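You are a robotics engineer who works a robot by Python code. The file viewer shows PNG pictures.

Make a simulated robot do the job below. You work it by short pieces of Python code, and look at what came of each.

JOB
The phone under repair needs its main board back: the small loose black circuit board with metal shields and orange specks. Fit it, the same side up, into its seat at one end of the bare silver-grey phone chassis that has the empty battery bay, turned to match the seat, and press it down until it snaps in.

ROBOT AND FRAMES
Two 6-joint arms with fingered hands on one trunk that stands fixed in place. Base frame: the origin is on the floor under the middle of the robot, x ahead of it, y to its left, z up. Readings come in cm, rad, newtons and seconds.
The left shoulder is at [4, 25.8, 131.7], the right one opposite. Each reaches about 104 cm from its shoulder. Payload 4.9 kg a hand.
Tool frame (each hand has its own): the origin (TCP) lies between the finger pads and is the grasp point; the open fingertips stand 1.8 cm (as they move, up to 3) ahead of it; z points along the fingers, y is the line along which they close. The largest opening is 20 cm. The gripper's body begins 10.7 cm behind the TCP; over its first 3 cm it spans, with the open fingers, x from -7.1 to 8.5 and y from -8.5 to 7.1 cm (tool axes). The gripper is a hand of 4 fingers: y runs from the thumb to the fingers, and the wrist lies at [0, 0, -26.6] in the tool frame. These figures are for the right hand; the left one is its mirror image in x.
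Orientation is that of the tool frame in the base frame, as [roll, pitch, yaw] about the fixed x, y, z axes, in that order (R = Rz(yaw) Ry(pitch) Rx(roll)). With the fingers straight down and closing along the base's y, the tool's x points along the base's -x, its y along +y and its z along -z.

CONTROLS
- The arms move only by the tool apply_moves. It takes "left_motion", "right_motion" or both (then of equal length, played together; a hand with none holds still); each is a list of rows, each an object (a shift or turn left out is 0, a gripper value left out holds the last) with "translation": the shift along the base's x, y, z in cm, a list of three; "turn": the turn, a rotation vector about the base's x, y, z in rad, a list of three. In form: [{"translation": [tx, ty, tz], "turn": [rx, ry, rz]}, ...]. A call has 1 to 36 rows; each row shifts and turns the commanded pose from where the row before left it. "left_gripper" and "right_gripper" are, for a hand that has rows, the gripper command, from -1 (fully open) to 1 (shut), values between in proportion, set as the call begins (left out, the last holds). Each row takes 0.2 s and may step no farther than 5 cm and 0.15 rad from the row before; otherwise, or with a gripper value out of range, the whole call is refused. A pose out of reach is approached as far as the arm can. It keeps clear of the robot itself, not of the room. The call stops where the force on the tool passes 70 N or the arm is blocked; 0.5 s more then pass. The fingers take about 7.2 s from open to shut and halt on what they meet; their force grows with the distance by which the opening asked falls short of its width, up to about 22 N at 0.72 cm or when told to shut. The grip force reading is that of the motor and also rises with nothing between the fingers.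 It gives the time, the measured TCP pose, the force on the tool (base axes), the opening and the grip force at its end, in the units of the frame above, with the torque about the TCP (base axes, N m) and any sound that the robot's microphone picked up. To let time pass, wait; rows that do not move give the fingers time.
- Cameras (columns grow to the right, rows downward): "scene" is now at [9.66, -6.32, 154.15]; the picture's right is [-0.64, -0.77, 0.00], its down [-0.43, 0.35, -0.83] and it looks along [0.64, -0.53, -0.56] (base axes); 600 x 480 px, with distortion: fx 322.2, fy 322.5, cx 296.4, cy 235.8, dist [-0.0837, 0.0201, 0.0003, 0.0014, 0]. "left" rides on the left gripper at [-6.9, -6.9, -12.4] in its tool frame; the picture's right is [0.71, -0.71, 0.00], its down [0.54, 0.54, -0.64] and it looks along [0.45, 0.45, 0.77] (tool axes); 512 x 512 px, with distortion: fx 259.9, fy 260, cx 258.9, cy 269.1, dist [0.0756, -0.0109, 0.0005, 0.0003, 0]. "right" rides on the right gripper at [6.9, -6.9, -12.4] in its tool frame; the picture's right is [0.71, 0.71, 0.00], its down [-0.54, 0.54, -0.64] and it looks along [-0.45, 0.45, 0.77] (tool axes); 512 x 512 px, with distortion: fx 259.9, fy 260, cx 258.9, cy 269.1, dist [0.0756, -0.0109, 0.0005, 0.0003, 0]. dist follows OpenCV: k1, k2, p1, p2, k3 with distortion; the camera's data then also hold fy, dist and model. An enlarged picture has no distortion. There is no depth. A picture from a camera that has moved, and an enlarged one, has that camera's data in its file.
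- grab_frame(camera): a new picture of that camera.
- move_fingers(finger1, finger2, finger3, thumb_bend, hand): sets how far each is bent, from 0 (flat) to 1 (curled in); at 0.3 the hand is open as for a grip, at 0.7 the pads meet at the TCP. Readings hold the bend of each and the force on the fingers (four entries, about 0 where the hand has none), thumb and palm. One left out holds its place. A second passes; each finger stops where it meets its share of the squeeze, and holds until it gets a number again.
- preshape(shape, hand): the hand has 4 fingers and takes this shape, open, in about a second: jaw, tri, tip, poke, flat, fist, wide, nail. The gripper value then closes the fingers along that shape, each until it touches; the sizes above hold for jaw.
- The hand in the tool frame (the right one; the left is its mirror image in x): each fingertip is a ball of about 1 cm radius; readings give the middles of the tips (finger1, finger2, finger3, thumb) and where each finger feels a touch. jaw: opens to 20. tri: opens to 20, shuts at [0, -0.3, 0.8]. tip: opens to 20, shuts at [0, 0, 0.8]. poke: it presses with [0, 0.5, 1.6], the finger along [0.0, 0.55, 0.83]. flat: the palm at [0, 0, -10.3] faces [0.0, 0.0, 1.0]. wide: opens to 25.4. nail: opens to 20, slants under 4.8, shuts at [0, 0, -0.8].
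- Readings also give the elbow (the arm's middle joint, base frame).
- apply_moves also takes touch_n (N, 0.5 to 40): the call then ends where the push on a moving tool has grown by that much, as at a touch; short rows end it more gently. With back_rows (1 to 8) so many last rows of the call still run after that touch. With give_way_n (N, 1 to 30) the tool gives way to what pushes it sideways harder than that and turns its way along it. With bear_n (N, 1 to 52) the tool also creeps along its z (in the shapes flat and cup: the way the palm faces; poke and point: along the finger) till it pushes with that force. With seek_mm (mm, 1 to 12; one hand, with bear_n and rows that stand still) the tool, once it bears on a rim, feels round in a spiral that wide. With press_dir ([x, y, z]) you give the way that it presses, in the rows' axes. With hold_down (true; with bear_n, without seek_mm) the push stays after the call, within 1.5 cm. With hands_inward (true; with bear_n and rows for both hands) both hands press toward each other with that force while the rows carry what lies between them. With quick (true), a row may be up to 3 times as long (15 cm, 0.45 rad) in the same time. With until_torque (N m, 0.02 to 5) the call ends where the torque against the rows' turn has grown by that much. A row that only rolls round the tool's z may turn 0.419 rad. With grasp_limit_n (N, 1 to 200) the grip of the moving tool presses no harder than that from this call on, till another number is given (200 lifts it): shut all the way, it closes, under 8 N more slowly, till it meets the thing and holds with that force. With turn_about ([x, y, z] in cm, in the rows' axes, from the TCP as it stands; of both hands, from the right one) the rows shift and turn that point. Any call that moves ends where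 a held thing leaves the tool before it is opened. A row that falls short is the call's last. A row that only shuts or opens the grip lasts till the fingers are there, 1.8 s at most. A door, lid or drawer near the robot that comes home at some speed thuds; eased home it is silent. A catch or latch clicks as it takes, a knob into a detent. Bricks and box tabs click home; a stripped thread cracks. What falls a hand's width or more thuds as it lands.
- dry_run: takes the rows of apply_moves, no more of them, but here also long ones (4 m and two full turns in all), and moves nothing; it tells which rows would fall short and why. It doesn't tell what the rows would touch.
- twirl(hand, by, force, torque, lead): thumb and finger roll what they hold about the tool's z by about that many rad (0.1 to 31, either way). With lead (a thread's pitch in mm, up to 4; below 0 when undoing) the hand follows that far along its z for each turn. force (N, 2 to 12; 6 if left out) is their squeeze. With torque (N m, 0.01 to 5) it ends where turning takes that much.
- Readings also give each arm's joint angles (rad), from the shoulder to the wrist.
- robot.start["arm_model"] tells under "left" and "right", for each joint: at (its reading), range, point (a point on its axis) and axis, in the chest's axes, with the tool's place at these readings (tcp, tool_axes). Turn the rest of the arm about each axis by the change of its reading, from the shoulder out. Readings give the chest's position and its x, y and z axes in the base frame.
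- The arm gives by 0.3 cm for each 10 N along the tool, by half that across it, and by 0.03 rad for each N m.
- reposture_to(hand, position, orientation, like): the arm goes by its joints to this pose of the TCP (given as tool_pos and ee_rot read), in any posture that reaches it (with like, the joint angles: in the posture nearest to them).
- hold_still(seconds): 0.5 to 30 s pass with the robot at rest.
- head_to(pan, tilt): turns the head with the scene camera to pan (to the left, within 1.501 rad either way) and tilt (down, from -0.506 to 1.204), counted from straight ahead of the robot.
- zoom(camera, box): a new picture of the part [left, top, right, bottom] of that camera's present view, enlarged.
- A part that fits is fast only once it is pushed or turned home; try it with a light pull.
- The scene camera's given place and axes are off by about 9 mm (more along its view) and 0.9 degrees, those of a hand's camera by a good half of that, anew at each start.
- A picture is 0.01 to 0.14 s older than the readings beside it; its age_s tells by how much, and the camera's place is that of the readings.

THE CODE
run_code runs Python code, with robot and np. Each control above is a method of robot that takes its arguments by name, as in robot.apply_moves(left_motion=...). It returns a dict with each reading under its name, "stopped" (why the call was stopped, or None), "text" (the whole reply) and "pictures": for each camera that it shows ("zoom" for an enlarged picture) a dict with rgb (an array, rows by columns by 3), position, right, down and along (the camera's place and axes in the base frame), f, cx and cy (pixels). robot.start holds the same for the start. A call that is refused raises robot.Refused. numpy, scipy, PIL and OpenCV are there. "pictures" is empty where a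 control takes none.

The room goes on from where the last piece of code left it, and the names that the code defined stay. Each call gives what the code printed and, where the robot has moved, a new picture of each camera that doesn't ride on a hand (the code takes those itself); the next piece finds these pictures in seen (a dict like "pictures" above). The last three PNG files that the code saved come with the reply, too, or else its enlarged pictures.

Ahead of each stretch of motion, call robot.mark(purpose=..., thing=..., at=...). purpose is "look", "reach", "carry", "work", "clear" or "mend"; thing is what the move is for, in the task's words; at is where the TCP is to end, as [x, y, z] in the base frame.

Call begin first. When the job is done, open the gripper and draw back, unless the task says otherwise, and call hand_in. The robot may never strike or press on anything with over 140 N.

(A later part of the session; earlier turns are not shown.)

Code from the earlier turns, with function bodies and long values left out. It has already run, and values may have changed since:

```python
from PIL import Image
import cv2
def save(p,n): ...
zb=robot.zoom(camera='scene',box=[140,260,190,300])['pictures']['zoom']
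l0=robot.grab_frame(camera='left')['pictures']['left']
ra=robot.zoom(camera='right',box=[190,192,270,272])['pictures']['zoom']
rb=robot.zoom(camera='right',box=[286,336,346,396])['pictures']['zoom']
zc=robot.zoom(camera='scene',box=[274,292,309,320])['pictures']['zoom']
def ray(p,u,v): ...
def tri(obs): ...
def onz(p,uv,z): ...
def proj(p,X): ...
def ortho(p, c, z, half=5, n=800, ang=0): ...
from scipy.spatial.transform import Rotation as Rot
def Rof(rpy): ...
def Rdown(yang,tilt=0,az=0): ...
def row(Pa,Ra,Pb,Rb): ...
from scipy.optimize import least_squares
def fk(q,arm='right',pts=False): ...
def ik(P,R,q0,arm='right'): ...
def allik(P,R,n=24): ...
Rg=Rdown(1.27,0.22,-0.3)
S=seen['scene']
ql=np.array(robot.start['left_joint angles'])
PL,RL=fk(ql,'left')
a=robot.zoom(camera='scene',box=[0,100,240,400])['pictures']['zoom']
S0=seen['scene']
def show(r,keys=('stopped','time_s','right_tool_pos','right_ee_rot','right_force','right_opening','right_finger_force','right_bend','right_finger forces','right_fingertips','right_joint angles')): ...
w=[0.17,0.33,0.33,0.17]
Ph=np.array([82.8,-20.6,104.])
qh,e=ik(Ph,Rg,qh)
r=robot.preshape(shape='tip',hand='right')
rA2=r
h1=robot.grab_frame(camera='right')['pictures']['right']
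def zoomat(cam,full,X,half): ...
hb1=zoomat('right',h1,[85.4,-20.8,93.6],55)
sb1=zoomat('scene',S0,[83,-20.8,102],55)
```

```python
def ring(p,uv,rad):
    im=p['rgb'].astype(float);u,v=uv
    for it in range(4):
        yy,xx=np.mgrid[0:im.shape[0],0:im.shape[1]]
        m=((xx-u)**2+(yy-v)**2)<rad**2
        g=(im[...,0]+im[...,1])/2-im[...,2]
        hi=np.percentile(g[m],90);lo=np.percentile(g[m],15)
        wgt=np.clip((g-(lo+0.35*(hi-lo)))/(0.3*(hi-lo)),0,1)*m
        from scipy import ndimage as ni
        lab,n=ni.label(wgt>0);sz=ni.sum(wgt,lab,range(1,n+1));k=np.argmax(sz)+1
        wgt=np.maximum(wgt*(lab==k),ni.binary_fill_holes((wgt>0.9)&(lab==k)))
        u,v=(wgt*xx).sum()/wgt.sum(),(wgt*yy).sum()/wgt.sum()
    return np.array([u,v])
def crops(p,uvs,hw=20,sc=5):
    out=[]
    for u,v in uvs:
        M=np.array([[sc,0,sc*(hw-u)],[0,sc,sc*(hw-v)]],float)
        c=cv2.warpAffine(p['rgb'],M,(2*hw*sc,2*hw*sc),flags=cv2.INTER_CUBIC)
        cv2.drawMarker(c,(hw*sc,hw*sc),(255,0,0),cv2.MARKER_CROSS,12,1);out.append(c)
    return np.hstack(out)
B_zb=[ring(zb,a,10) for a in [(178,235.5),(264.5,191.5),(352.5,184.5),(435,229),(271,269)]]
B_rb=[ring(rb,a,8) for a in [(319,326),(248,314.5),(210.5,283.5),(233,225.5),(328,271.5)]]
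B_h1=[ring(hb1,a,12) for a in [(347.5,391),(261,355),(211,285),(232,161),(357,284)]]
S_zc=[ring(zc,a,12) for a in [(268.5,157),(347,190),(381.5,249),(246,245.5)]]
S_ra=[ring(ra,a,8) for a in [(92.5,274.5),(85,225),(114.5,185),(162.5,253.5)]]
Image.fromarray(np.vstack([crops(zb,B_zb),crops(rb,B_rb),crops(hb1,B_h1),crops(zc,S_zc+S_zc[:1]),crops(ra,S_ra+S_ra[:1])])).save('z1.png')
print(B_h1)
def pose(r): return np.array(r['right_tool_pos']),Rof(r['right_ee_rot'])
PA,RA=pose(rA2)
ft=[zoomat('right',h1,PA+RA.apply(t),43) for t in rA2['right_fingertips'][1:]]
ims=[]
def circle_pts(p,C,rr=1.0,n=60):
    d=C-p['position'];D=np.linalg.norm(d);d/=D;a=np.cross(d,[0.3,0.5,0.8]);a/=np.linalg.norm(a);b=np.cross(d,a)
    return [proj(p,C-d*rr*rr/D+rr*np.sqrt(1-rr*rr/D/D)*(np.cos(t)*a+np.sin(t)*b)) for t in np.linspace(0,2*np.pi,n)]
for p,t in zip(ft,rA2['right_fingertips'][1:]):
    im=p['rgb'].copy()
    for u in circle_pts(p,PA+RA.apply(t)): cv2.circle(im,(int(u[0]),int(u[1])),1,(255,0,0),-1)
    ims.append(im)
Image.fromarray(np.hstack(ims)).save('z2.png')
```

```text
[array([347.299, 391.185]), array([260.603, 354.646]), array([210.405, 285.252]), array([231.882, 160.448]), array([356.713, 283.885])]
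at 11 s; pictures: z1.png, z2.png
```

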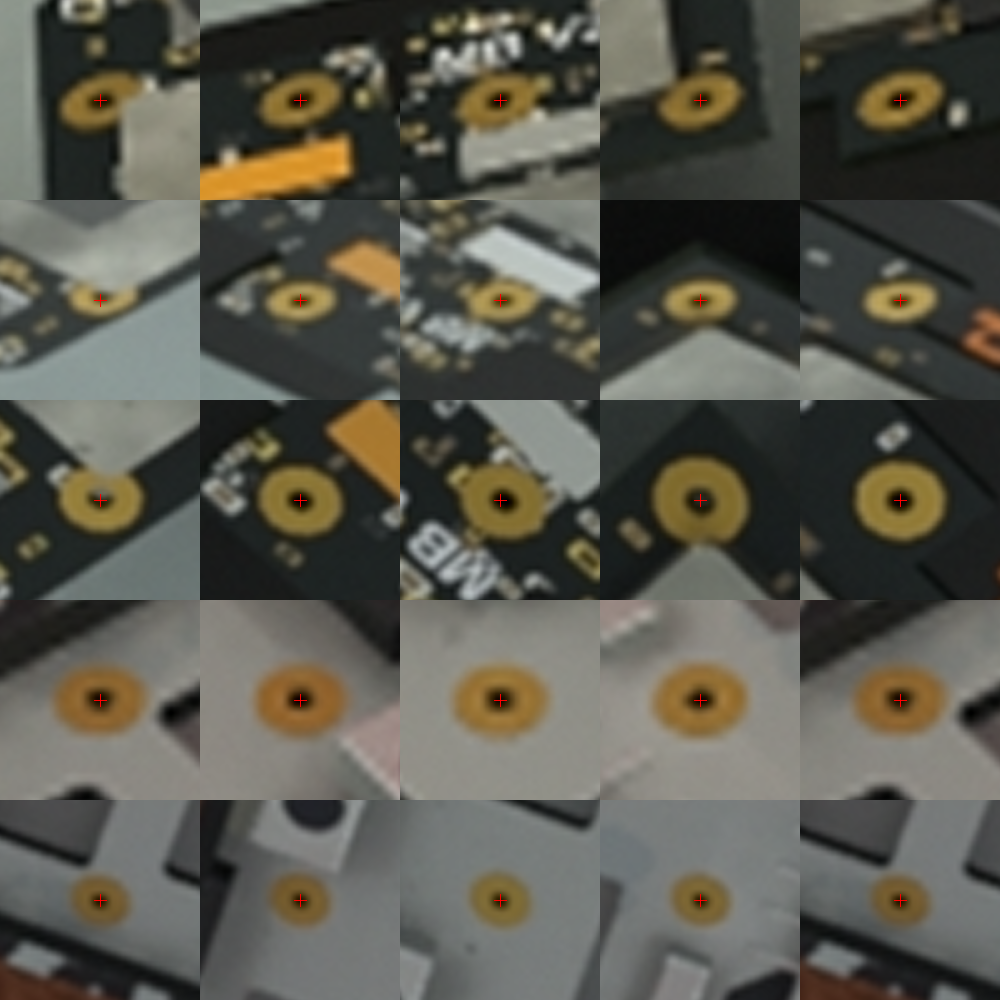

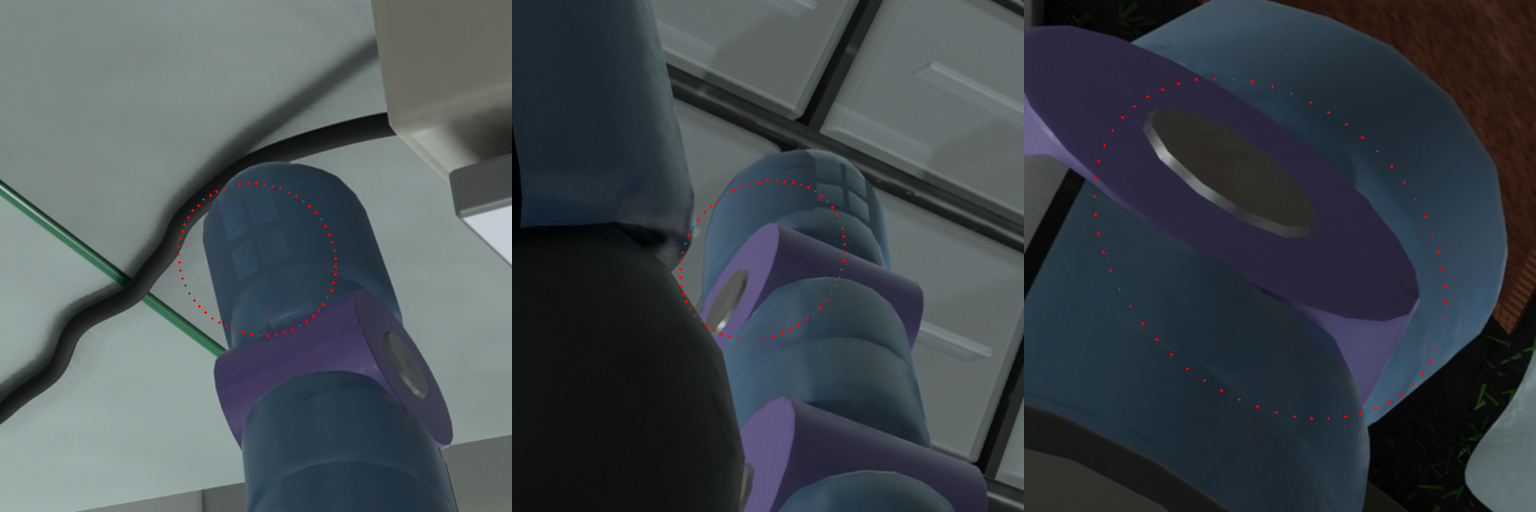

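```python
def corr(p,x):
    # x: 3 shift (cm, camera axes), 3 rotation (rad, camera axes)
    M=np.array([p['right'],p['down'],p['along']]).T
    U,_,Vt=np.linalg.svd(M);M=U@Vt
    M2=M@Rot.from_rotvec(x[3:6]).as_matrix()
    q=dict(p);q['position']=p['position']+M@x[:3];q['right'],q['down'],q['along']=M2.T
    return q
def planar(x,L):
    c,s=np.cos(x[3]),np.sin(x[3])
    L=np.atleast_2d(L);z=L[:,2] if L.shape[1]>2 else 0*L[:,0]
    # local: u to the right, v up(top of board); x[3] is azimuth of v
    return np.c_[x[0]+L[:,1]*c+L[:,0]*s,x[1]+L[:,1]*s-L[:,0]*c,x[2]+z]
L0=(np.array([(117,217),(240,165),(362,193),(468,346),(240,346)])-[293,257])*[1/60,-1/60]
sil=[(ft[0],rA2['right_fingertips'][1],[(203,232),(215,198),(233,175),(254,163),(280,161),(306,165),(332,178)]),
     (ft[1],rA2['right_fingertips'][2],[(194,222),(205,193),(227,168),(255,152),(282,149),(310,153),(338,167)]),
     (ft[2],rA2['right_fingertips'][3],[(483,250),(470,165),(432,112),(383,63),(458,335)])]
def unpack(x): return x[:6],x[6:12],x[12:16],x[16:20],x[20:30].reshape(5,2),x[30]
def res(x,usesil=True):
    xs,xh,xb,xt,L,rr=unpack(x);out=[]
    XB=planar(xb,L);XS=planar(xt,L[[0,1,2,4]])
    for p,c,X,U,sg in [(zb,xs,XB,B_zb,0.6),(rb,xh,XB,B_rb,0.6),(hb1,xh,XB,B_h1,0.5),(zc,xs,XS,S_zc,0.5),(ra,xh,XS,S_ra,0.3)]:
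        q=corr(p,c);e=np.array([proj(q,a)-u for a,u in zip(X,U)]);m=e.mean(0)
        out+=list(((e-m)/sg).ravel())+list(m/(p['f']*0.0015))
    if usesil:
      for p,t,pts in sil:
        q=corr(p,xh);C=PA+RA.apply(t)
        for u in pts:
            o,d=ray(q,*u);out.append((np.linalg.norm(np.cross(C-o,d))-rr)/0.1)
    out+=list(xs[:3]/[0.6,0.6,0.9])+list(xs[3:]/0.012)+list(xh[:3]/[0.35,0.35,0.5])+list(xh[3:]/0.007)+list((L-L0).ravel()/0.1)+[(rr-1)/0.07]
    return np.array(out)
x0=np.r_[np.zeros(12),85.4,-20.8,93.6,-0.3,69,-54,74.5,-1.6,L0.ravel(),1.0]
for us in (False,True):
    s=least_squares(res,x0,args=(us,));sd=np.sqrt(np.diag(np.linalg.inv(s.jac.T@s.jac)))
    print('cost',s.cost)
    for a,b in zip(unpack(s.x)[:4],unpack(sd)[:4]): print(a,'+-',b)
    print(s.x[30])
XS_,XH_,xb,xt,L,rr=unpack(s.x);print(L);print(s.fun.round(1))
```

```text
cost 5.015216448587962
[-0.398  0.513 -0.629 -0.006 -0.002  0.001] +- [0.431 0.435 0.401 0.004 0.004 0.003]
[-0.259  0.133 -0.172  0.004 -0.009 -0.003] +- [0.314 0.318 0.422 0.003 0.003 0.003]
[ 87.594 -19.962  91.647  -0.303] +- [0.43  0.34  0.406 0.019]
[ 71.462 -54.766  70.442  -1.616] +- [0.492 0.378 0.543 0.019]
1.0
cost 6.5164432092890765
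[-0.516  0.441 -0.536 -0.005 -0.005 -0.   ] +- [0.378 0.39  0.321 0.004 0.004 0.003]
[-0.206  0.394  0.018  0.003 -0.009 -0.005] +- [0.059 0.074 0.093 0.002 0.002 0.002]
[ 87.866 -19.756  91.718  -0.3  ] +- [0.125 0.077 0.144 0.019]
[ 71.808 -54.583  70.522  -1.614] +- [0.217 0.146 0.329 0.019]
1.0510779786458688
[[-3.007  0.679]
 [-0.908  1.575]
 [ 1.196  1.082]
 [ 2.988 -1.515]
 [-0.902 -1.522]]
[ 0.4  0.   0.1 -0.1  0.1 -0.1 -0.4  0.2 -0.1  0.1 -0.3  0.2  0.4 -0.9 -0.2  0.3  0.2 -0.  -0.   0.2 -0.4  0.4 -0.6  0.   0.   0.1 -0.2  0.4  0.4
 -0.2 -0.2 -0.2  0.  -0.1  0.2  0.2 -0.  -0.4 -0.2 -0.   0.3  0.1 -0.1  0.2  0.1 -0.2 -0.2 -0.2  0.5  0.1 -0.2  0.1 -0.1  0.  -0.  -0.   0.1 -0.3
  0.   0.1 -0.2 -0.2 -0.2  0.1  0.3  0.4  0.4 -0.1 -0.3 -0.3  0.1  0.5  0.2  0.2  0.2 -0.9  0.7 -0.6 -0.4 -0.4 -0.  -0.6  1.1  0.   0.4 -1.2 -0.7
 -0.7  0.1 -0.2  0.4  0.5  0.2  0.7 -0.3 -0.2 -0.4  0.7]
at 11 s; pictures: none, as the robot has not moved
```

```python
def grid(im,half,step=1):
    n=im.shape[0];im=im.copy()
    for k in np.arange(-int(half),int(half)+.01,step):
        a=int(round(n/2+k*n/2/half))
        cv2.line(im,(a,0),(a,12),(255,0,0),1);cv2.line(im,(0,a),(12,a),(255,0,0),1)
    return im
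def gam(im,g=0.6): return (255*(im/255.)**g).astype(np.uint8)
i1,_=ortho(corr(hb1,XH_),xb[:2],xb[2],half=5,n=1000,ang=xb[3]);Image.fromarray(grid(gam(i1),5)).save('z1.png')
i1,_=ortho(corr(ra,XH_),xt[:2],xt[2],half=5,n=1000,ang=xt[3]);Image.fromarray(grid(gam(i1),5)).save('z2.png')
i1,_=ortho(corr(zc,XS_),xt[:2],xt[2],half=5,n=1000,ang=xt[3]);Image.fromarray(grid(gam(i1),5)).save('z3.png')
SH=np.array([4.06,-25.84,131.73])
for tv in (0.27,0.3,0.33):
  for x,h in ((xb,0.22),(xt,1.2)):
    R=Rdown(x[3],tv,x[3]);P=x[:3]+[0,0,h]-R.apply([3.0,0,0.8])
    q,e=ik(P,R,[1.15,-0.1,0,0.6,0.4,-1.73,1.2]);print(tv,P,np.linalg.norm(P+R.apply([0,0,-26.6])-SH).round(2),q,round(e,3))
```

```text
0.27 [ 86.775 -22.559  92.709] 77.3 [ 1.263 -0.07   0.     0.257  0.317 -1.509  0.825] 0.0
0.27 [ 68.82  -54.239  72.493] 76.27 [ 0.821  0.293  0.     0.507  0.387 -1.553  1.875] 0.0
0.3 [ 86.753 -22.552  92.702] 76.61 [ 1.159 -0.075  0.     0.45   0.33  -1.586  0.849] 0.0
0.3 [ 68.821 -54.216  72.486] 76.19 [ 0.812  0.283  0.     0.52   0.351 -1.554  1.894] 0.0
0.33 [ 86.731 -22.545  92.695] 75.94 [ 1.099 -0.08   0.     0.554  0.322 -1.609  0.856] 0.0
0.33 [ 68.822 -54.193  72.479] 76.12 [ 0.805  0.273  0.     0.529  0.314 -1.554  1.912] 0.0
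at 11 s; pictures: z1.png, z2.png, z3.png
```

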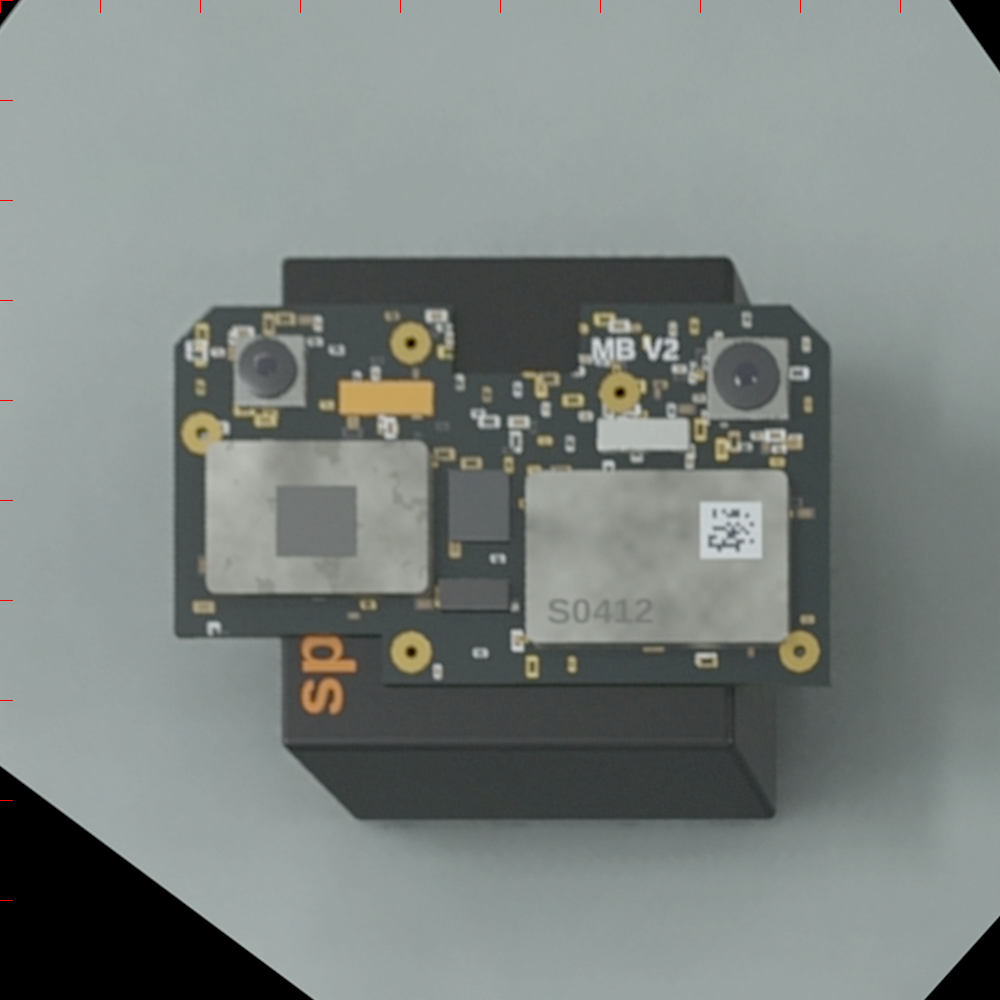

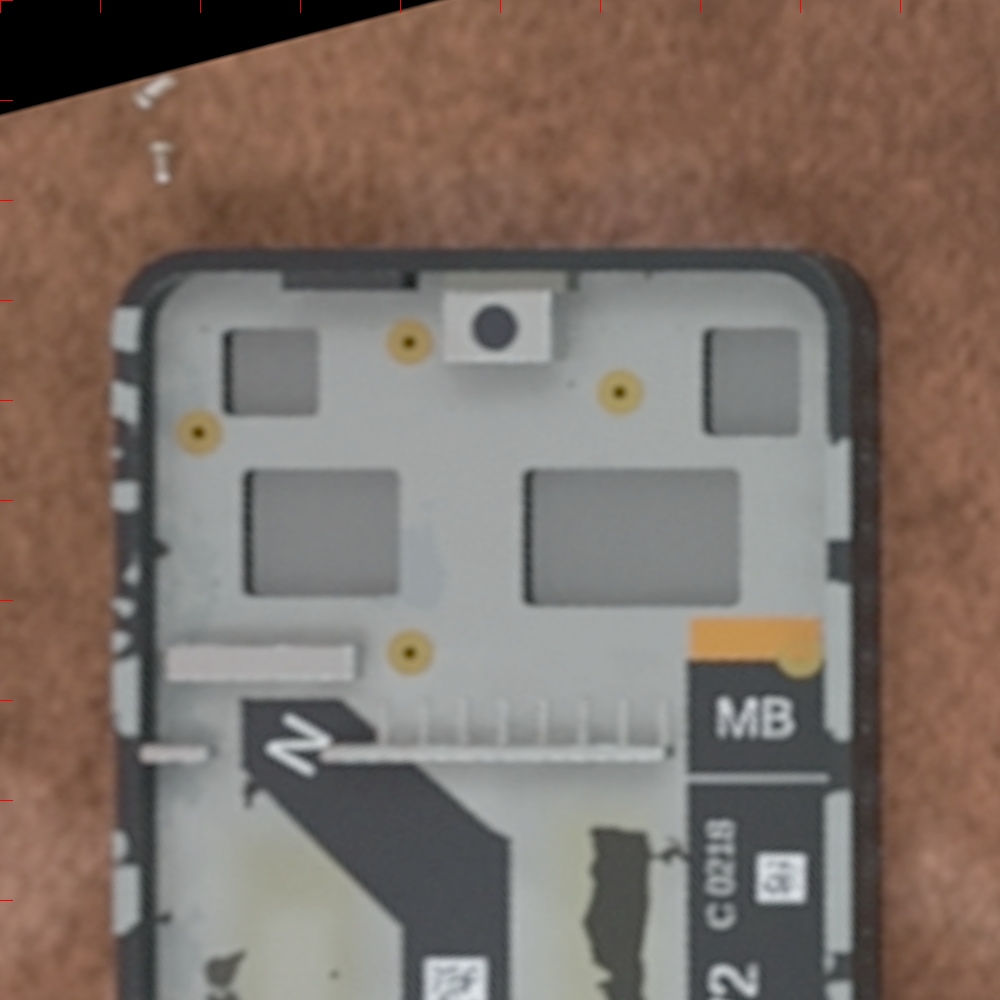

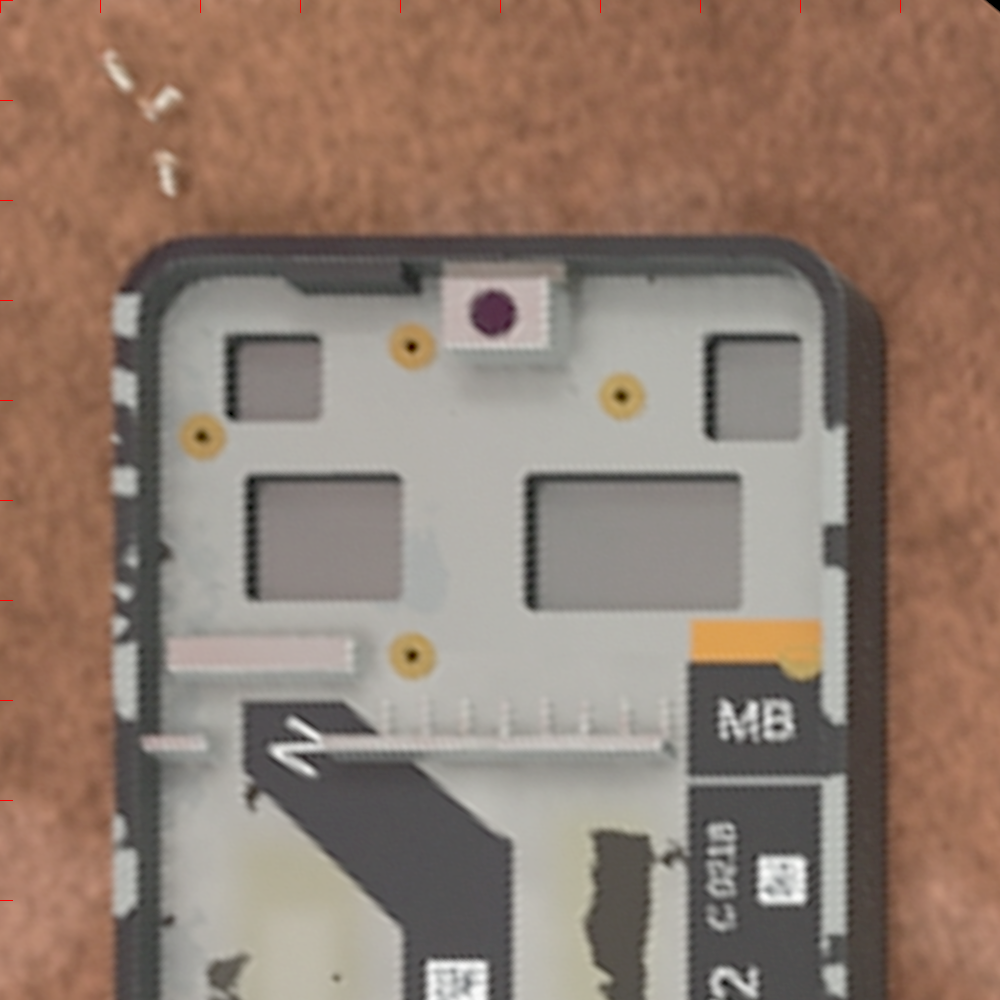

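```python
TV=0.31
Rg=Rdown(xb[3],TV,xb[3]);Pg=xb[:3]+[0,0,0.22]-Rg.apply([3.0,0,0.8])
Ppre=Pg+[-0.5,0.15,2.8]
robot.mark(purpose='reach',thing='main board',at=list(map(float,Ppre)))
r=robot.move_fingers(finger1=0.42,finger3=0.66,thumb_bend=1.0,hand='right');show(r);rA3=r
h2=robot.grab_frame(camera='right')['pictures']['right'];save(h2,'z1.png')
P,R=pose(r)
print(robot.dry_run(right_motion=[row(P,R,Ppre,Rg),row(Ppre,Rg,Pg,Rg)])['text'])
```

```text
stopped None
time_s 12.7
right_tool_pos [82.69, -20.57, 103.93]
right_ee_rot [-3.138, 0.222, 2.84]
right_force [0.3, 1.0, -0.4]
right_opening 10.19
right_finger_force 0.2
right_bend [0.29, 0.3, 0.29, 0.6]
right_finger forces [0.1, 0.0, 0.1, 0.0, 0.0, 0.0]
right_fingertips [[11.06, -0.04, 0.75], [0.02, 10.87, 0.76], [-11.1, 0.02, 0.82], [0.01, -3.61, 0.84]]
right_joint angles [1.134, -0.103, 0.0, 0.794, 0.609, -2.14, -0.473]
every row is in reach
right fingertips at the last pose, as now bent (base frame): [[90.4, -12.0, 92.0], [97.0, -25.7, 95.4], [83.8, -33.3, 92.0], [83.8, -21.6, 90.9]]
at 13 s; pictures: scene, z1.png
```

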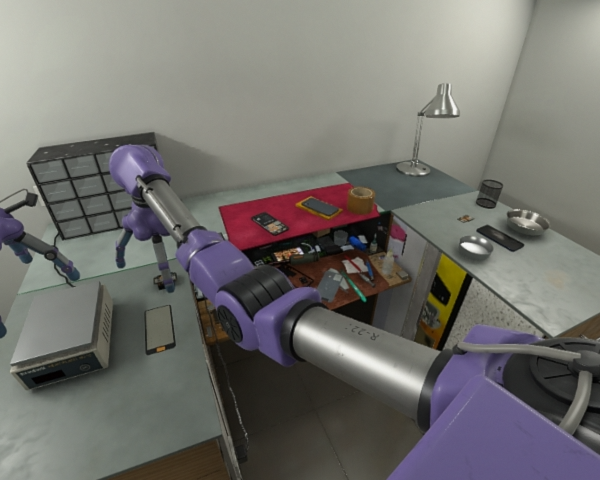

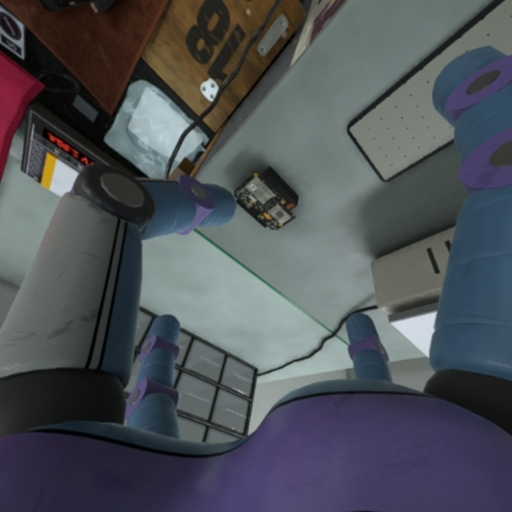

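```python
g=robot.grab_frame(camera='right');print(g['text']);h2=g['pictures']['right'];save(h2,'z1.png')
```

```text
taken
at 13 s; pictures: z1.png
```

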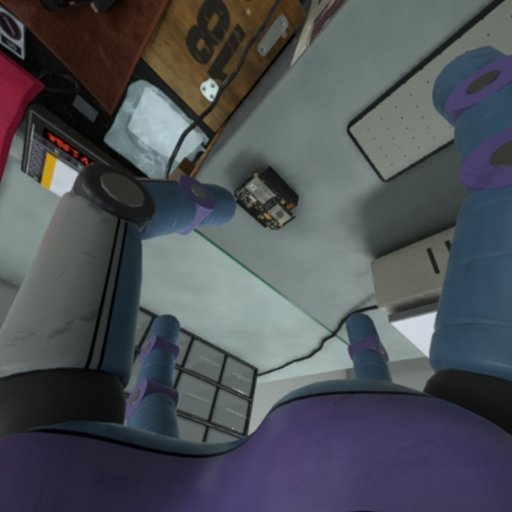

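```python
from scipy.spatial.transform import Slerp
def ease(n,a=0.25):
    t=(np.arange(n)+0.5)/n;v=np.minimum(1,np.minimum(t,1-t)/a+0.15);return np.r_[0,np.cumsum(v)/v.sum()]
def rows_to(Pa,Ra,Pb,Rb,n,fp=lambda s:s):
    s=ease(n);w=(Rb*Ra.inv()).as_rotvec();d=np.array(Pb)-Pa
    return [{'translation':list(map(float,d*(fp(s[i+1])-fp(s[i])))),'turn':list(map(float,w*(s[i+1]-s[i])))} for i in range(n)]
P,R=pose(rA3)
rows=rows_to(P,R,Ppre,Rg,14,lambda s:s**1.6)
print(max(np.linalg.norm(x['turn']) for x in rows))
r=robot.apply_moves(right_motion=rows);show(r);rB=r;print(Ppre,Rg.as_euler('xyz'))
h2=robot.grab_frame(camera='right')['pictures']['right'];save(h2,'z1.png')
hb2=zoomat('right',corr(h2,XH_),xb[:3],70);save(hb2,'z2.png')
sb2=zoomat('scene',corr(S0,XS_),xb[:3]+[0,0,3],45);save(sb2,'z3.png')
```

```text
0.13701344964368486
stopped None
time_s 16.1
right_tool_pos [86.5, -22.46, 95.6]
right_ee_rot [2.828, 0.002, 1.271]
right_force [0.5, -0.4, -0.5]
right_opening 8.89
right_finger_force 0.1
right_bend [0.42, 0.3, 0.66, 0.99]
right_finger forces [0.0, 0.0, 0.1, 0.0, 0.0, 0.0]
right_fingertips [[7.9, 0.09, 0.76], [0.02, 10.87, 0.76], [-1.99, -0.02, 0.8], [0.02, 3.47, -4.89]]
right_joint angles [1.117, -0.08, 0.0, 0.599, 0.372, -1.709, 0.888]
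[ 86.245 -22.4    95.5  ] [2.832 0.    1.27 ]
at 16 s; pictures: scene, z1.png, z2.png, z3.png
```

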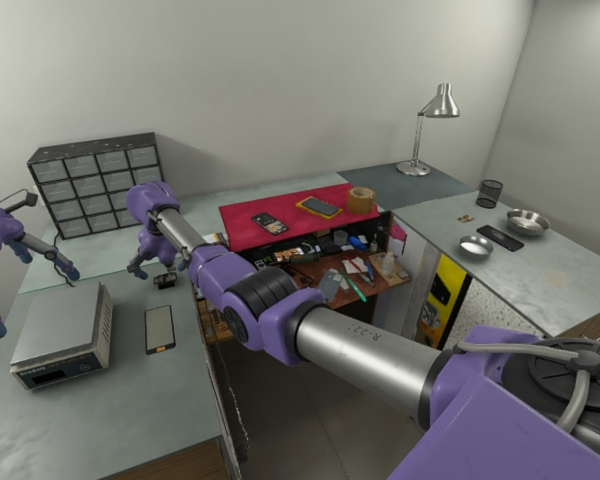

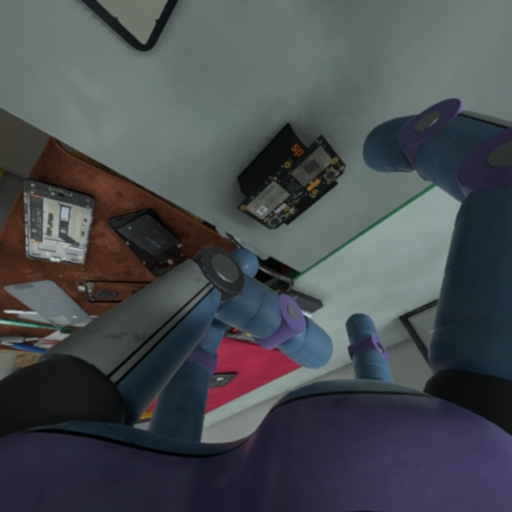

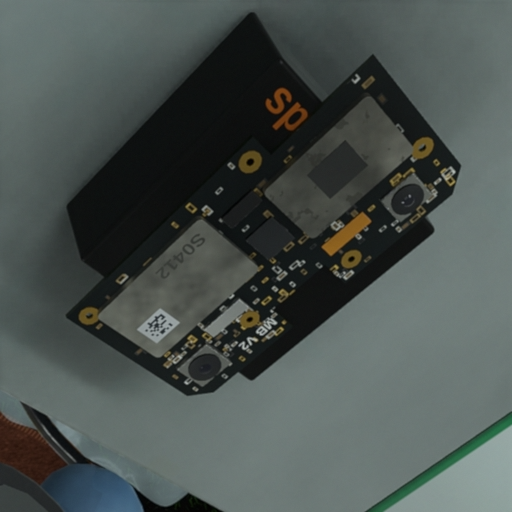

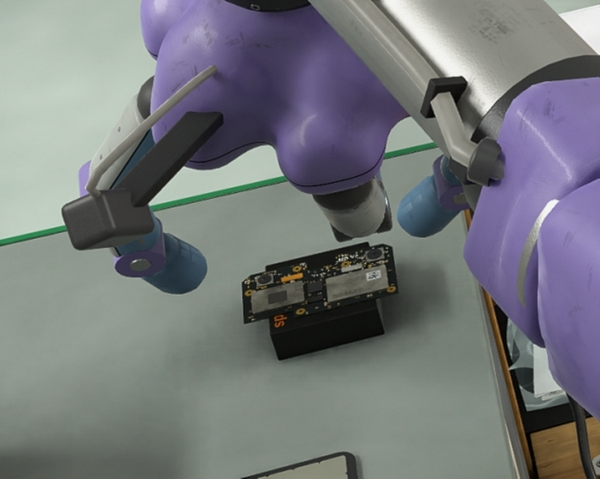

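```python
PB,RB=pose(rB)
hs2=zoomat('right',corr(h2,XH_),xt[:3],43)
f1=zoomat('right',corr(h2,XH_),PB+RB.apply(rB['right_fingertips'][0]),50)
f3=zoomat('right',corr(h2,XH_),PB+RB.apply(rB['right_fingertips'][2]),43)
sb2=zoomat('scene',corr(S0,XS_),xb[:3]+[0,0,2],30)
def draw(p,X,balls=(),pts=(),rr=1.05):
    q=corr(p,X);im=gam(p['rgb'],0.75).copy()
    for C in balls:
        for u in circle_pts(q,C,rr): cv2.circle(im,(int(round(u[0])),int(round(u[1]))),0,(255,0,0),-1)
    for a in pts:
        u=proj(q,a);cv2.drawMarker(im,(int(round(u[0])),int(round(u[1]))),(0,255,0),cv2.MARKER_CROSS,6,1)
    return im
tips=[PB+RB.apply(rB['right_fingertips'][i]) for i in (0,2)]
Image.fromarray(np.hstack([draw(f1,XH_,tips),draw(f3,XH_,tips)])).save('z1.png')
Image.fromarray(draw(sb2,XS_,tips,planar(xb,L))).resize((1200,958),Image.BICUBIC).save('z2.png')
Image.fromarray(np.hstack([draw(hs2,XH_,(),planar(xt,L)),draw(hb2,XH_,(),planar(xb,L))])).save('z3.png')
```

```text
at 16 s; pictures: z1.png, z2.png, z3.png
```

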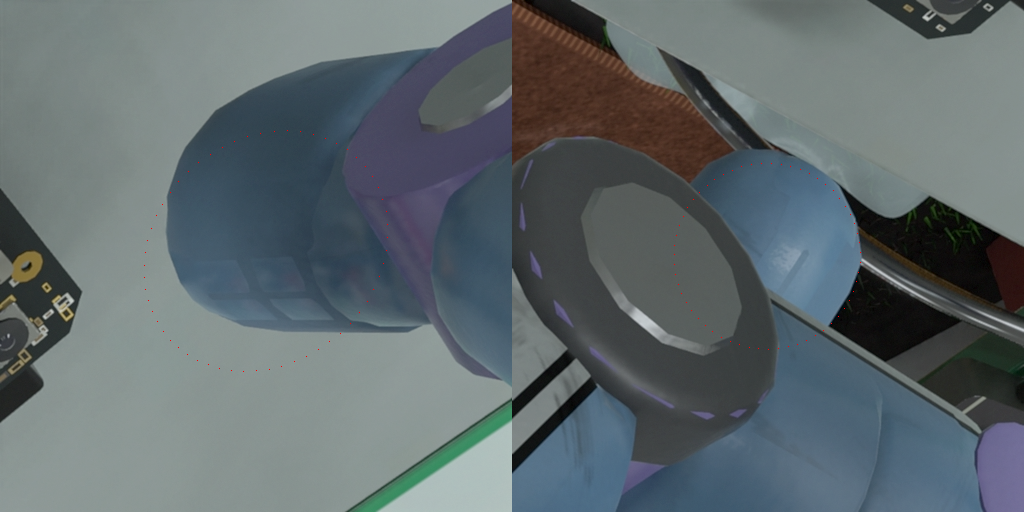

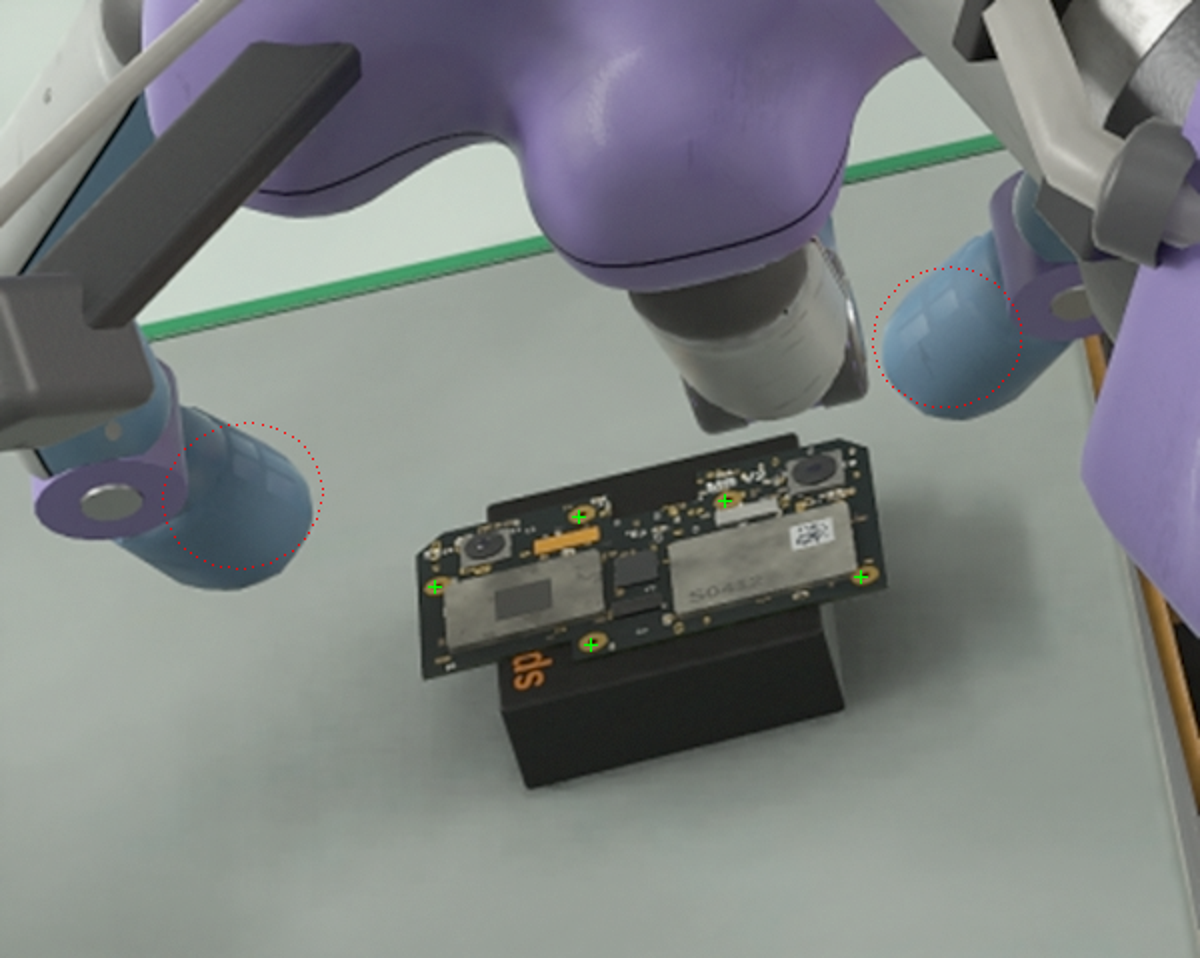

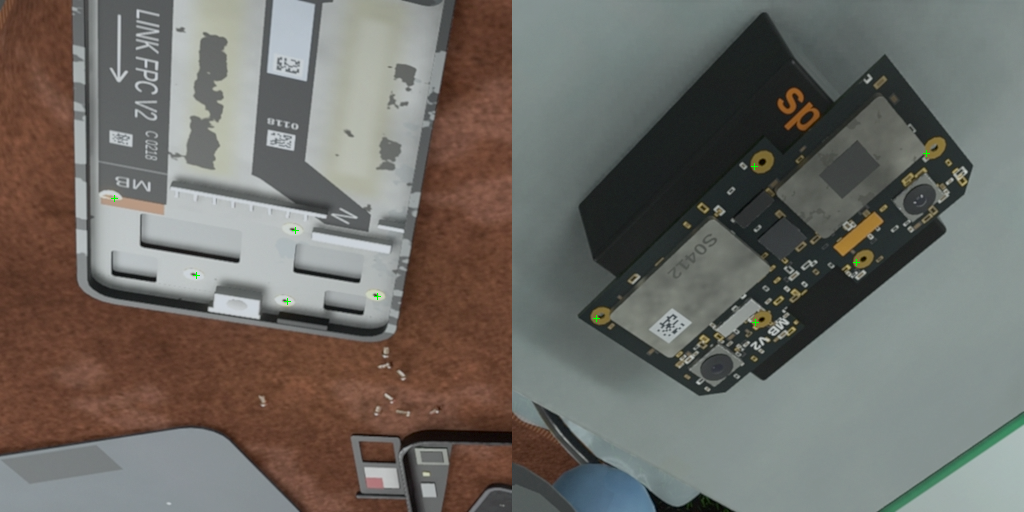

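```python
def dark(p,uv,rad=3.5):
    im=p['rgb'].astype(float)[...,:2].mean(2);u,v=uv;yy,xx=np.mgrid[0:im.shape[0],0:im.shape[1]]
    for it in range(5):
        m=((xx-u)**2+(yy-v)**2)<rad**2;lo,hi=im[m].min(),np.percentile(im[m],80)
        w=np.clip(lo+0.7*(hi-lo)-im,0,None)*m;u,v=(w*xx).sum()/w.sum(),(w*yy).sum()/w.sum()
    return np.array([u,v])
B_h2=[dark(hb2,a,5) for a in [(423,147),(351,259),(250,319),(89,316),(250,161)]]
B_h2[3]=ring(hb2,(89,316),13)
S_h2=[dark(hs2,a,3) for a in [(376,295),(285,300),(195,274),(293,229)]]
B_s2=[ring(sb2,proj(corr(sb2,XS_),a),8) for a in planar(xb,L)]
Image.fromarray(np.vstack([crops(hb2,B_h2),crops(hs2,S_h2+S_h2[:1]),crops(sb2,B_s2)])).save('z3.png')
OBS=[(zb,'s','B',B_zb,0.6),(sb2,'s','B',B_s2,0.6),(rb,'h','B',B_rb,0.6),(hb1,'h','B',B_h1,0.5),(hb2,'h','B',B_h2,0.5),(zc,'s','S',S_zc,0.4),(ra,'h','S',S_ra,0.3),(hs2,'h','S',S_h2,0.4)]
def res(x,usesil=True):
    xs,xh,xb,xt,L,rr=unpack(x);out=[]
    XX={'B':planar(xb,L),'S':planar(xt,L[[0,1,2,4]])}
    for p,c,X,U,sg in OBS:
        q=corr(p,xs if c=='s' else xh);e=np.array([proj(q,a)-u for a,u in zip(XX[X],U)]);m=e.mean(0)
        D=np.linalg.norm(XX[X][0]-q['position'])
        out+=list(((e-m)/sg).ravel())+list(m/(p['f']*np.hypot(0.001,0.03/D)))
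    if usesil:
      for p,t,pts in sil:
        q=corr(p,xh);C=PA+RA.apply(t)
        for u in pts:
            o,d=ray(q,*u);out.append((np.linalg.norm(np.cross(C-o,d))-rr)/0.3)
    out+=list(xs[:3]/[0.6,0.6,0.9])+list(xs[3:]/0.012)+list(xh[:3]/[0.35,0.35,0.5])+list(xh[3:]/0.007)+list((L-L1).ravel()/0.1)+[(rr-1)/0.07]
    out+=list((L.mean(0)-L1.mean(0))/0.001)+[(L[3,1]-L[4,1]-L[1,0]+L[4,0])/0.001]
    return np.array(out)
L1=L.copy();xall=s.x
for us in (False,True):
    s=least_squares(res,xall,args=(us,));sd=np.sqrt(np.diag(np.linalg.inv(s.jac.T@s.jac)))
    print('cost',s.cost)
    for a,b in zip(unpack(s.x)[:4],unpack(sd)[:4]): print(a,'+-',b)
xall=s.x;XS_,XH_,xb,xt,L,rr=unpack(s.x);print(L);print(s.fun.round(1))
Image.fromarray(np.hstack([draw(f1,XH_,tips,rr=1),draw(f3,XH_,tips,rr=1)])).resize((1536,768),Image.BICUBIC).save('z1.png')
Image.fromarray(draw(sb2,XS_,tips,planar(xb,L),rr=1)).resize((1200,958),Image.BICUBIC).save('z2.png')
```

```text
cost 6.695965701362687
[-0.696  0.537 -0.498 -0.005 -0.004  0.001] +- [0.319 0.374 0.296 0.003 0.003 0.002]
[-0.229  0.356  0.176  0.002 -0.008 -0.003] +- [0.055 0.241 0.267 0.001 0.002 0.002]
[ 87.961 -19.706  91.698  -0.301] +- [0.104 0.055 0.362 0.003]
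[ 71.867 -54.495  70.518  -1.615] +- [0.064 0.087 0.405 0.003]
cost 7.08075746659582
[-0.67   0.482 -0.548 -0.004 -0.004  0.   ] +- [0.315 0.333 0.261 0.003 0.003 0.002]
[-0.227  0.422  0.098  0.002 -0.008 -0.004] +- [0.051 0.101 0.115 0.001 0.001 0.002]
[ 87.932 -19.692  91.798  -0.3  ] +- [0.057 0.036 0.151 0.003]
[ 71.855 -54.481  70.627  -1.614] +- [0.054 0.069 0.197 0.003]
[[-3.006  0.684]
 [-0.907  1.575]
 [ 1.194  1.08 ]
 [ 2.99  -1.521]
 [-0.904 -1.518]]
[ 0.3 -0.1  0.1 -0.1 -0.1 -0.  -0.1  0.2 -0.2 -0.  -0.2  0.1  0.5 -0.   0.1 -0.1 -0.3  0.1 -0.1  0.2 -0.2 -0.1 -0.3  0.2  0.2 -1.1 -0.2  0.2  0.4
  0.2  0.1  0.4 -0.5  0.4 -0.2 -0.2  0.2  0.3 -0.3  0.5  0.2  0.  -0.5 -0.9  0.4  0.   0.3  0.9 -0.3 -0.3 -0.1  0.3 -0.2  0.3  0.5 -0.3  0.1  0.1
 -0.1  0.   0.1 -0.4 -0.2  0.1  0.2  0.1 -0.1  0.2  0.3 -0.3 -0.4 -0.1  0.4  0.1 -0.1  0.1  0.1 -0.1 -0.1  0.   0.1  0.2  0.3 -0.2 -0.2  0.1 -0.1
 -0.1  0.1 -0.1  0.2  0.   0.   0.  -0.1 -0.2 -0.2  0.   0.1  0.1  0.1 -0.  -0.   0.   0.3  0.3  0.1  0.   0.4 -1.1  0.8 -0.6 -0.4 -0.4  0.  -0.6
  1.2  0.2  0.2 -1.1 -0.5  0.   0.   0.   0.  -0.  -0.   0.  -0.1 -0.   0.   0.3 -0.  -0.   0. ]
at 16 s; pictures: z3.png, z1.png, z2.png
```

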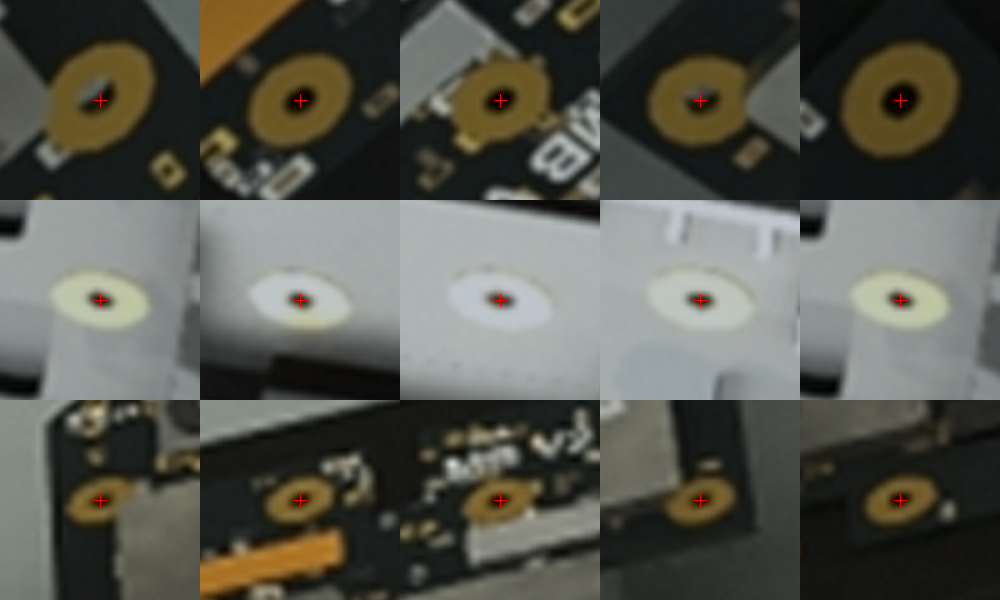

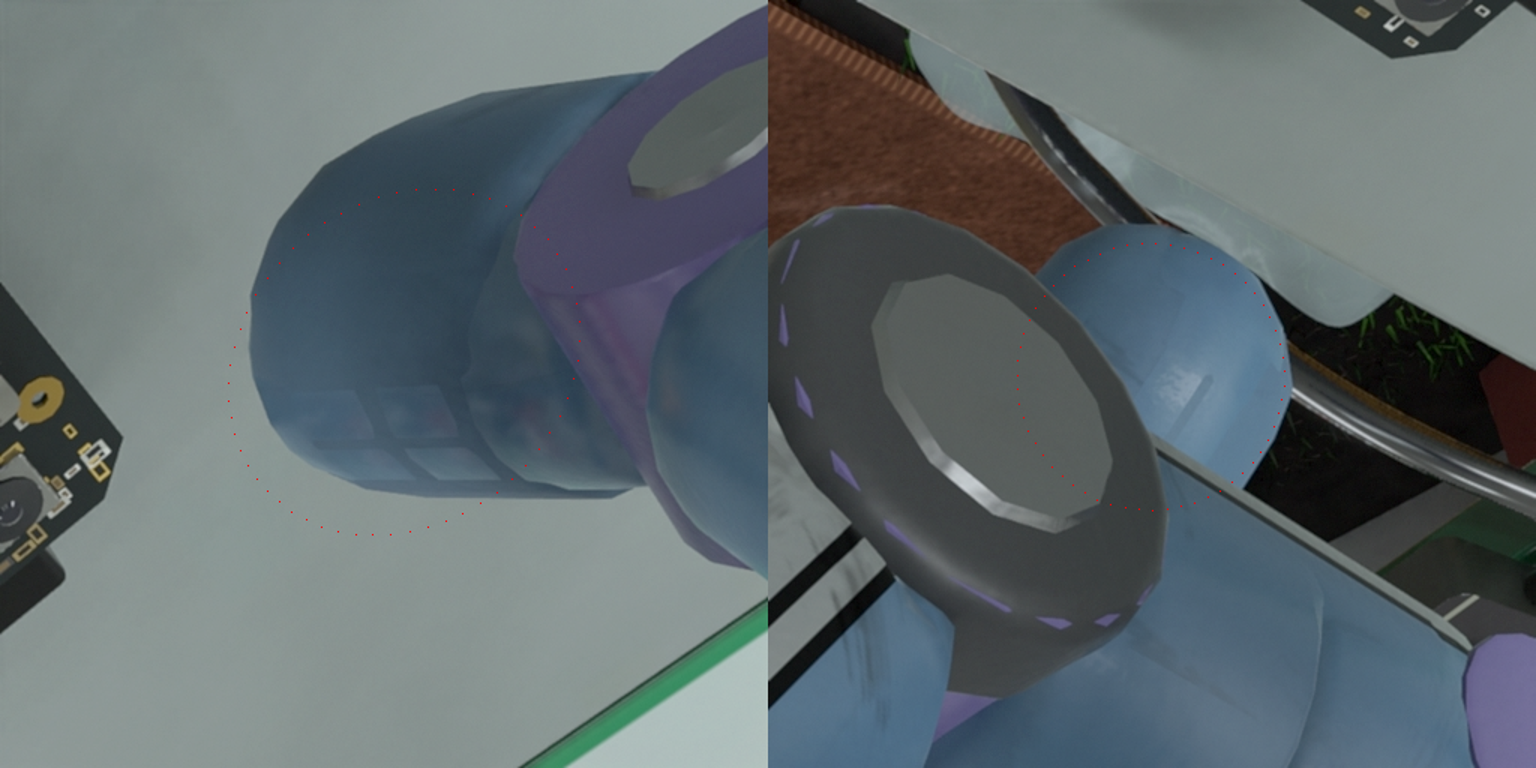

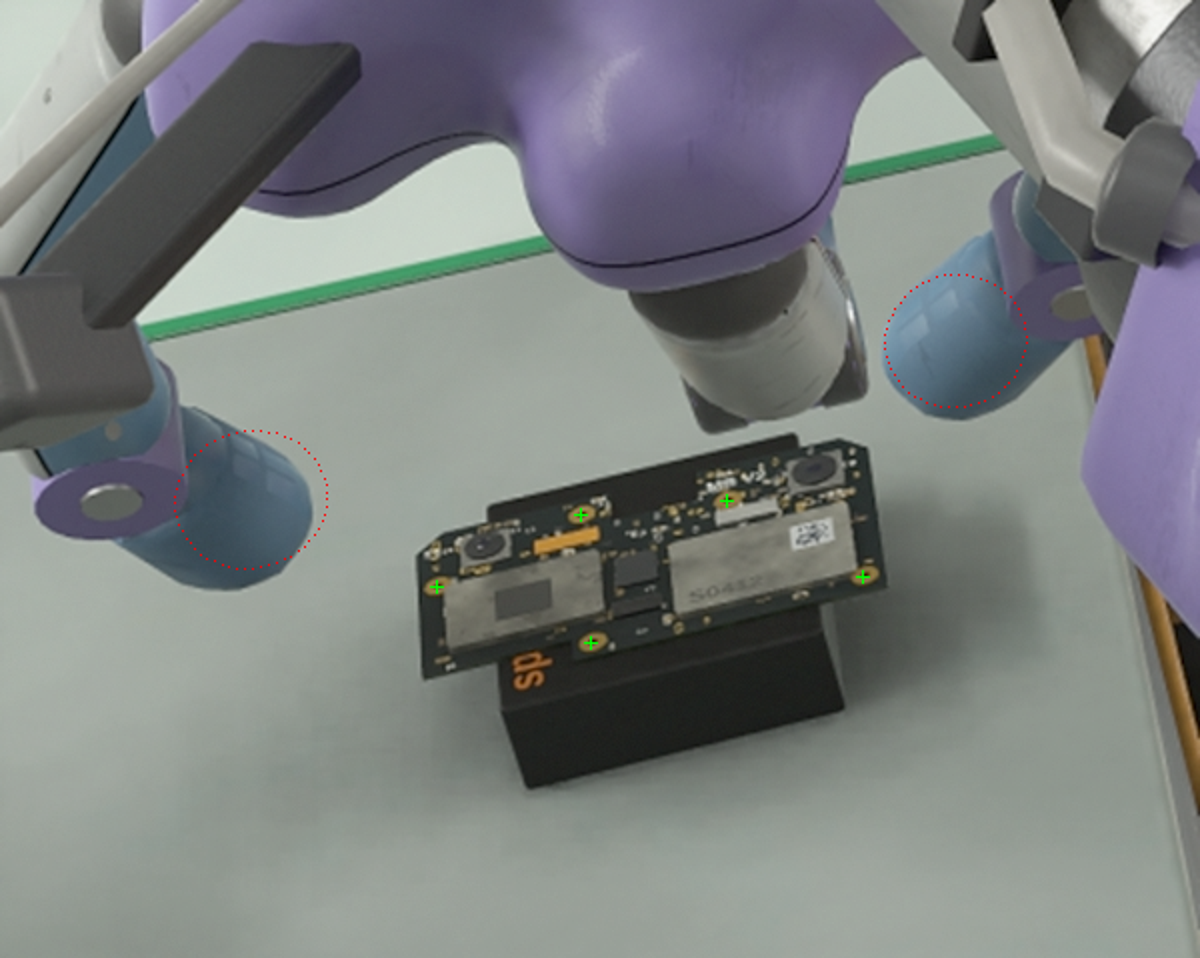

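```python
Rg=Rdown(xb[3],TV,xb[3]);GP=np.array([3.07,0,0.8])
Pg=planar(xb,[[0,0.03,0.15]])[0]-Rg.apply(GP)
robot.mark(purpose='reach',thing='main board',at=list(map(float,Pg)))
r=robot.apply_moves(right_motion=rows_to(PB,RB,Pg,Rg,6),touch_n=5,grasp_limit_n=5);show(r);rC=r;print(Pg,Rg.as_euler('xyz'))
def look(r,tag=None):
    P,R=pose(r);h=robot.grab_frame(camera='right')['pictures']['right']
    hz=zoomat('right',corr(h,XH_),P+R.apply([3.4,0,1]),85)
    sz=zoomat('scene',corr(S0,XS_),P+R.apply([3,0,1]),27)
    return h,hz,sz
h3,hb3,sb3=look(r);PC,RC=pose(r)
tips=[PC+RC.apply(r['right_fingertips'][i]) for i in (0,2)]
Image.fromarray(draw(hb3,XH_,tips,planar(xb,L),rr=1)).resize((1024,1024),Image.BICUBIC).save('z1.png')
Image.fromarray(draw(sb3,XS_,tips,planar(xb,L),rr=1)).resize((1200,958),Image.BICUBIC).save('z2.png')
```

```text
stopped None
time_s 17.9
right_tool_pos [86.63, -22.48, 92.71]
right_ee_rot [2.836, -0.002, 1.27]
right_force [0.1, -0.7, -0.2]
right_opening 8.87
right_finger_force 0.1
right_bend [0.42, 0.3, 0.66, 1.0]
right_finger forces [0.0, 0.0, 0.0, 0.0, 0.1, 0.0]
right_fingertips [[7.9, 0.09, 0.76], [0.02, 10.87, 0.76], [-1.99, -0.02, 0.8], [0.03, 3.55, -4.81]]
right_joint angles [1.143, -0.077, 0.0, 0.476, 0.332, -1.592, 0.852]
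[ 86.82  -22.562  92.71 ] [2.832 0.    1.271]
at 18 s; pictures: scene, z1.png, z2.png
```

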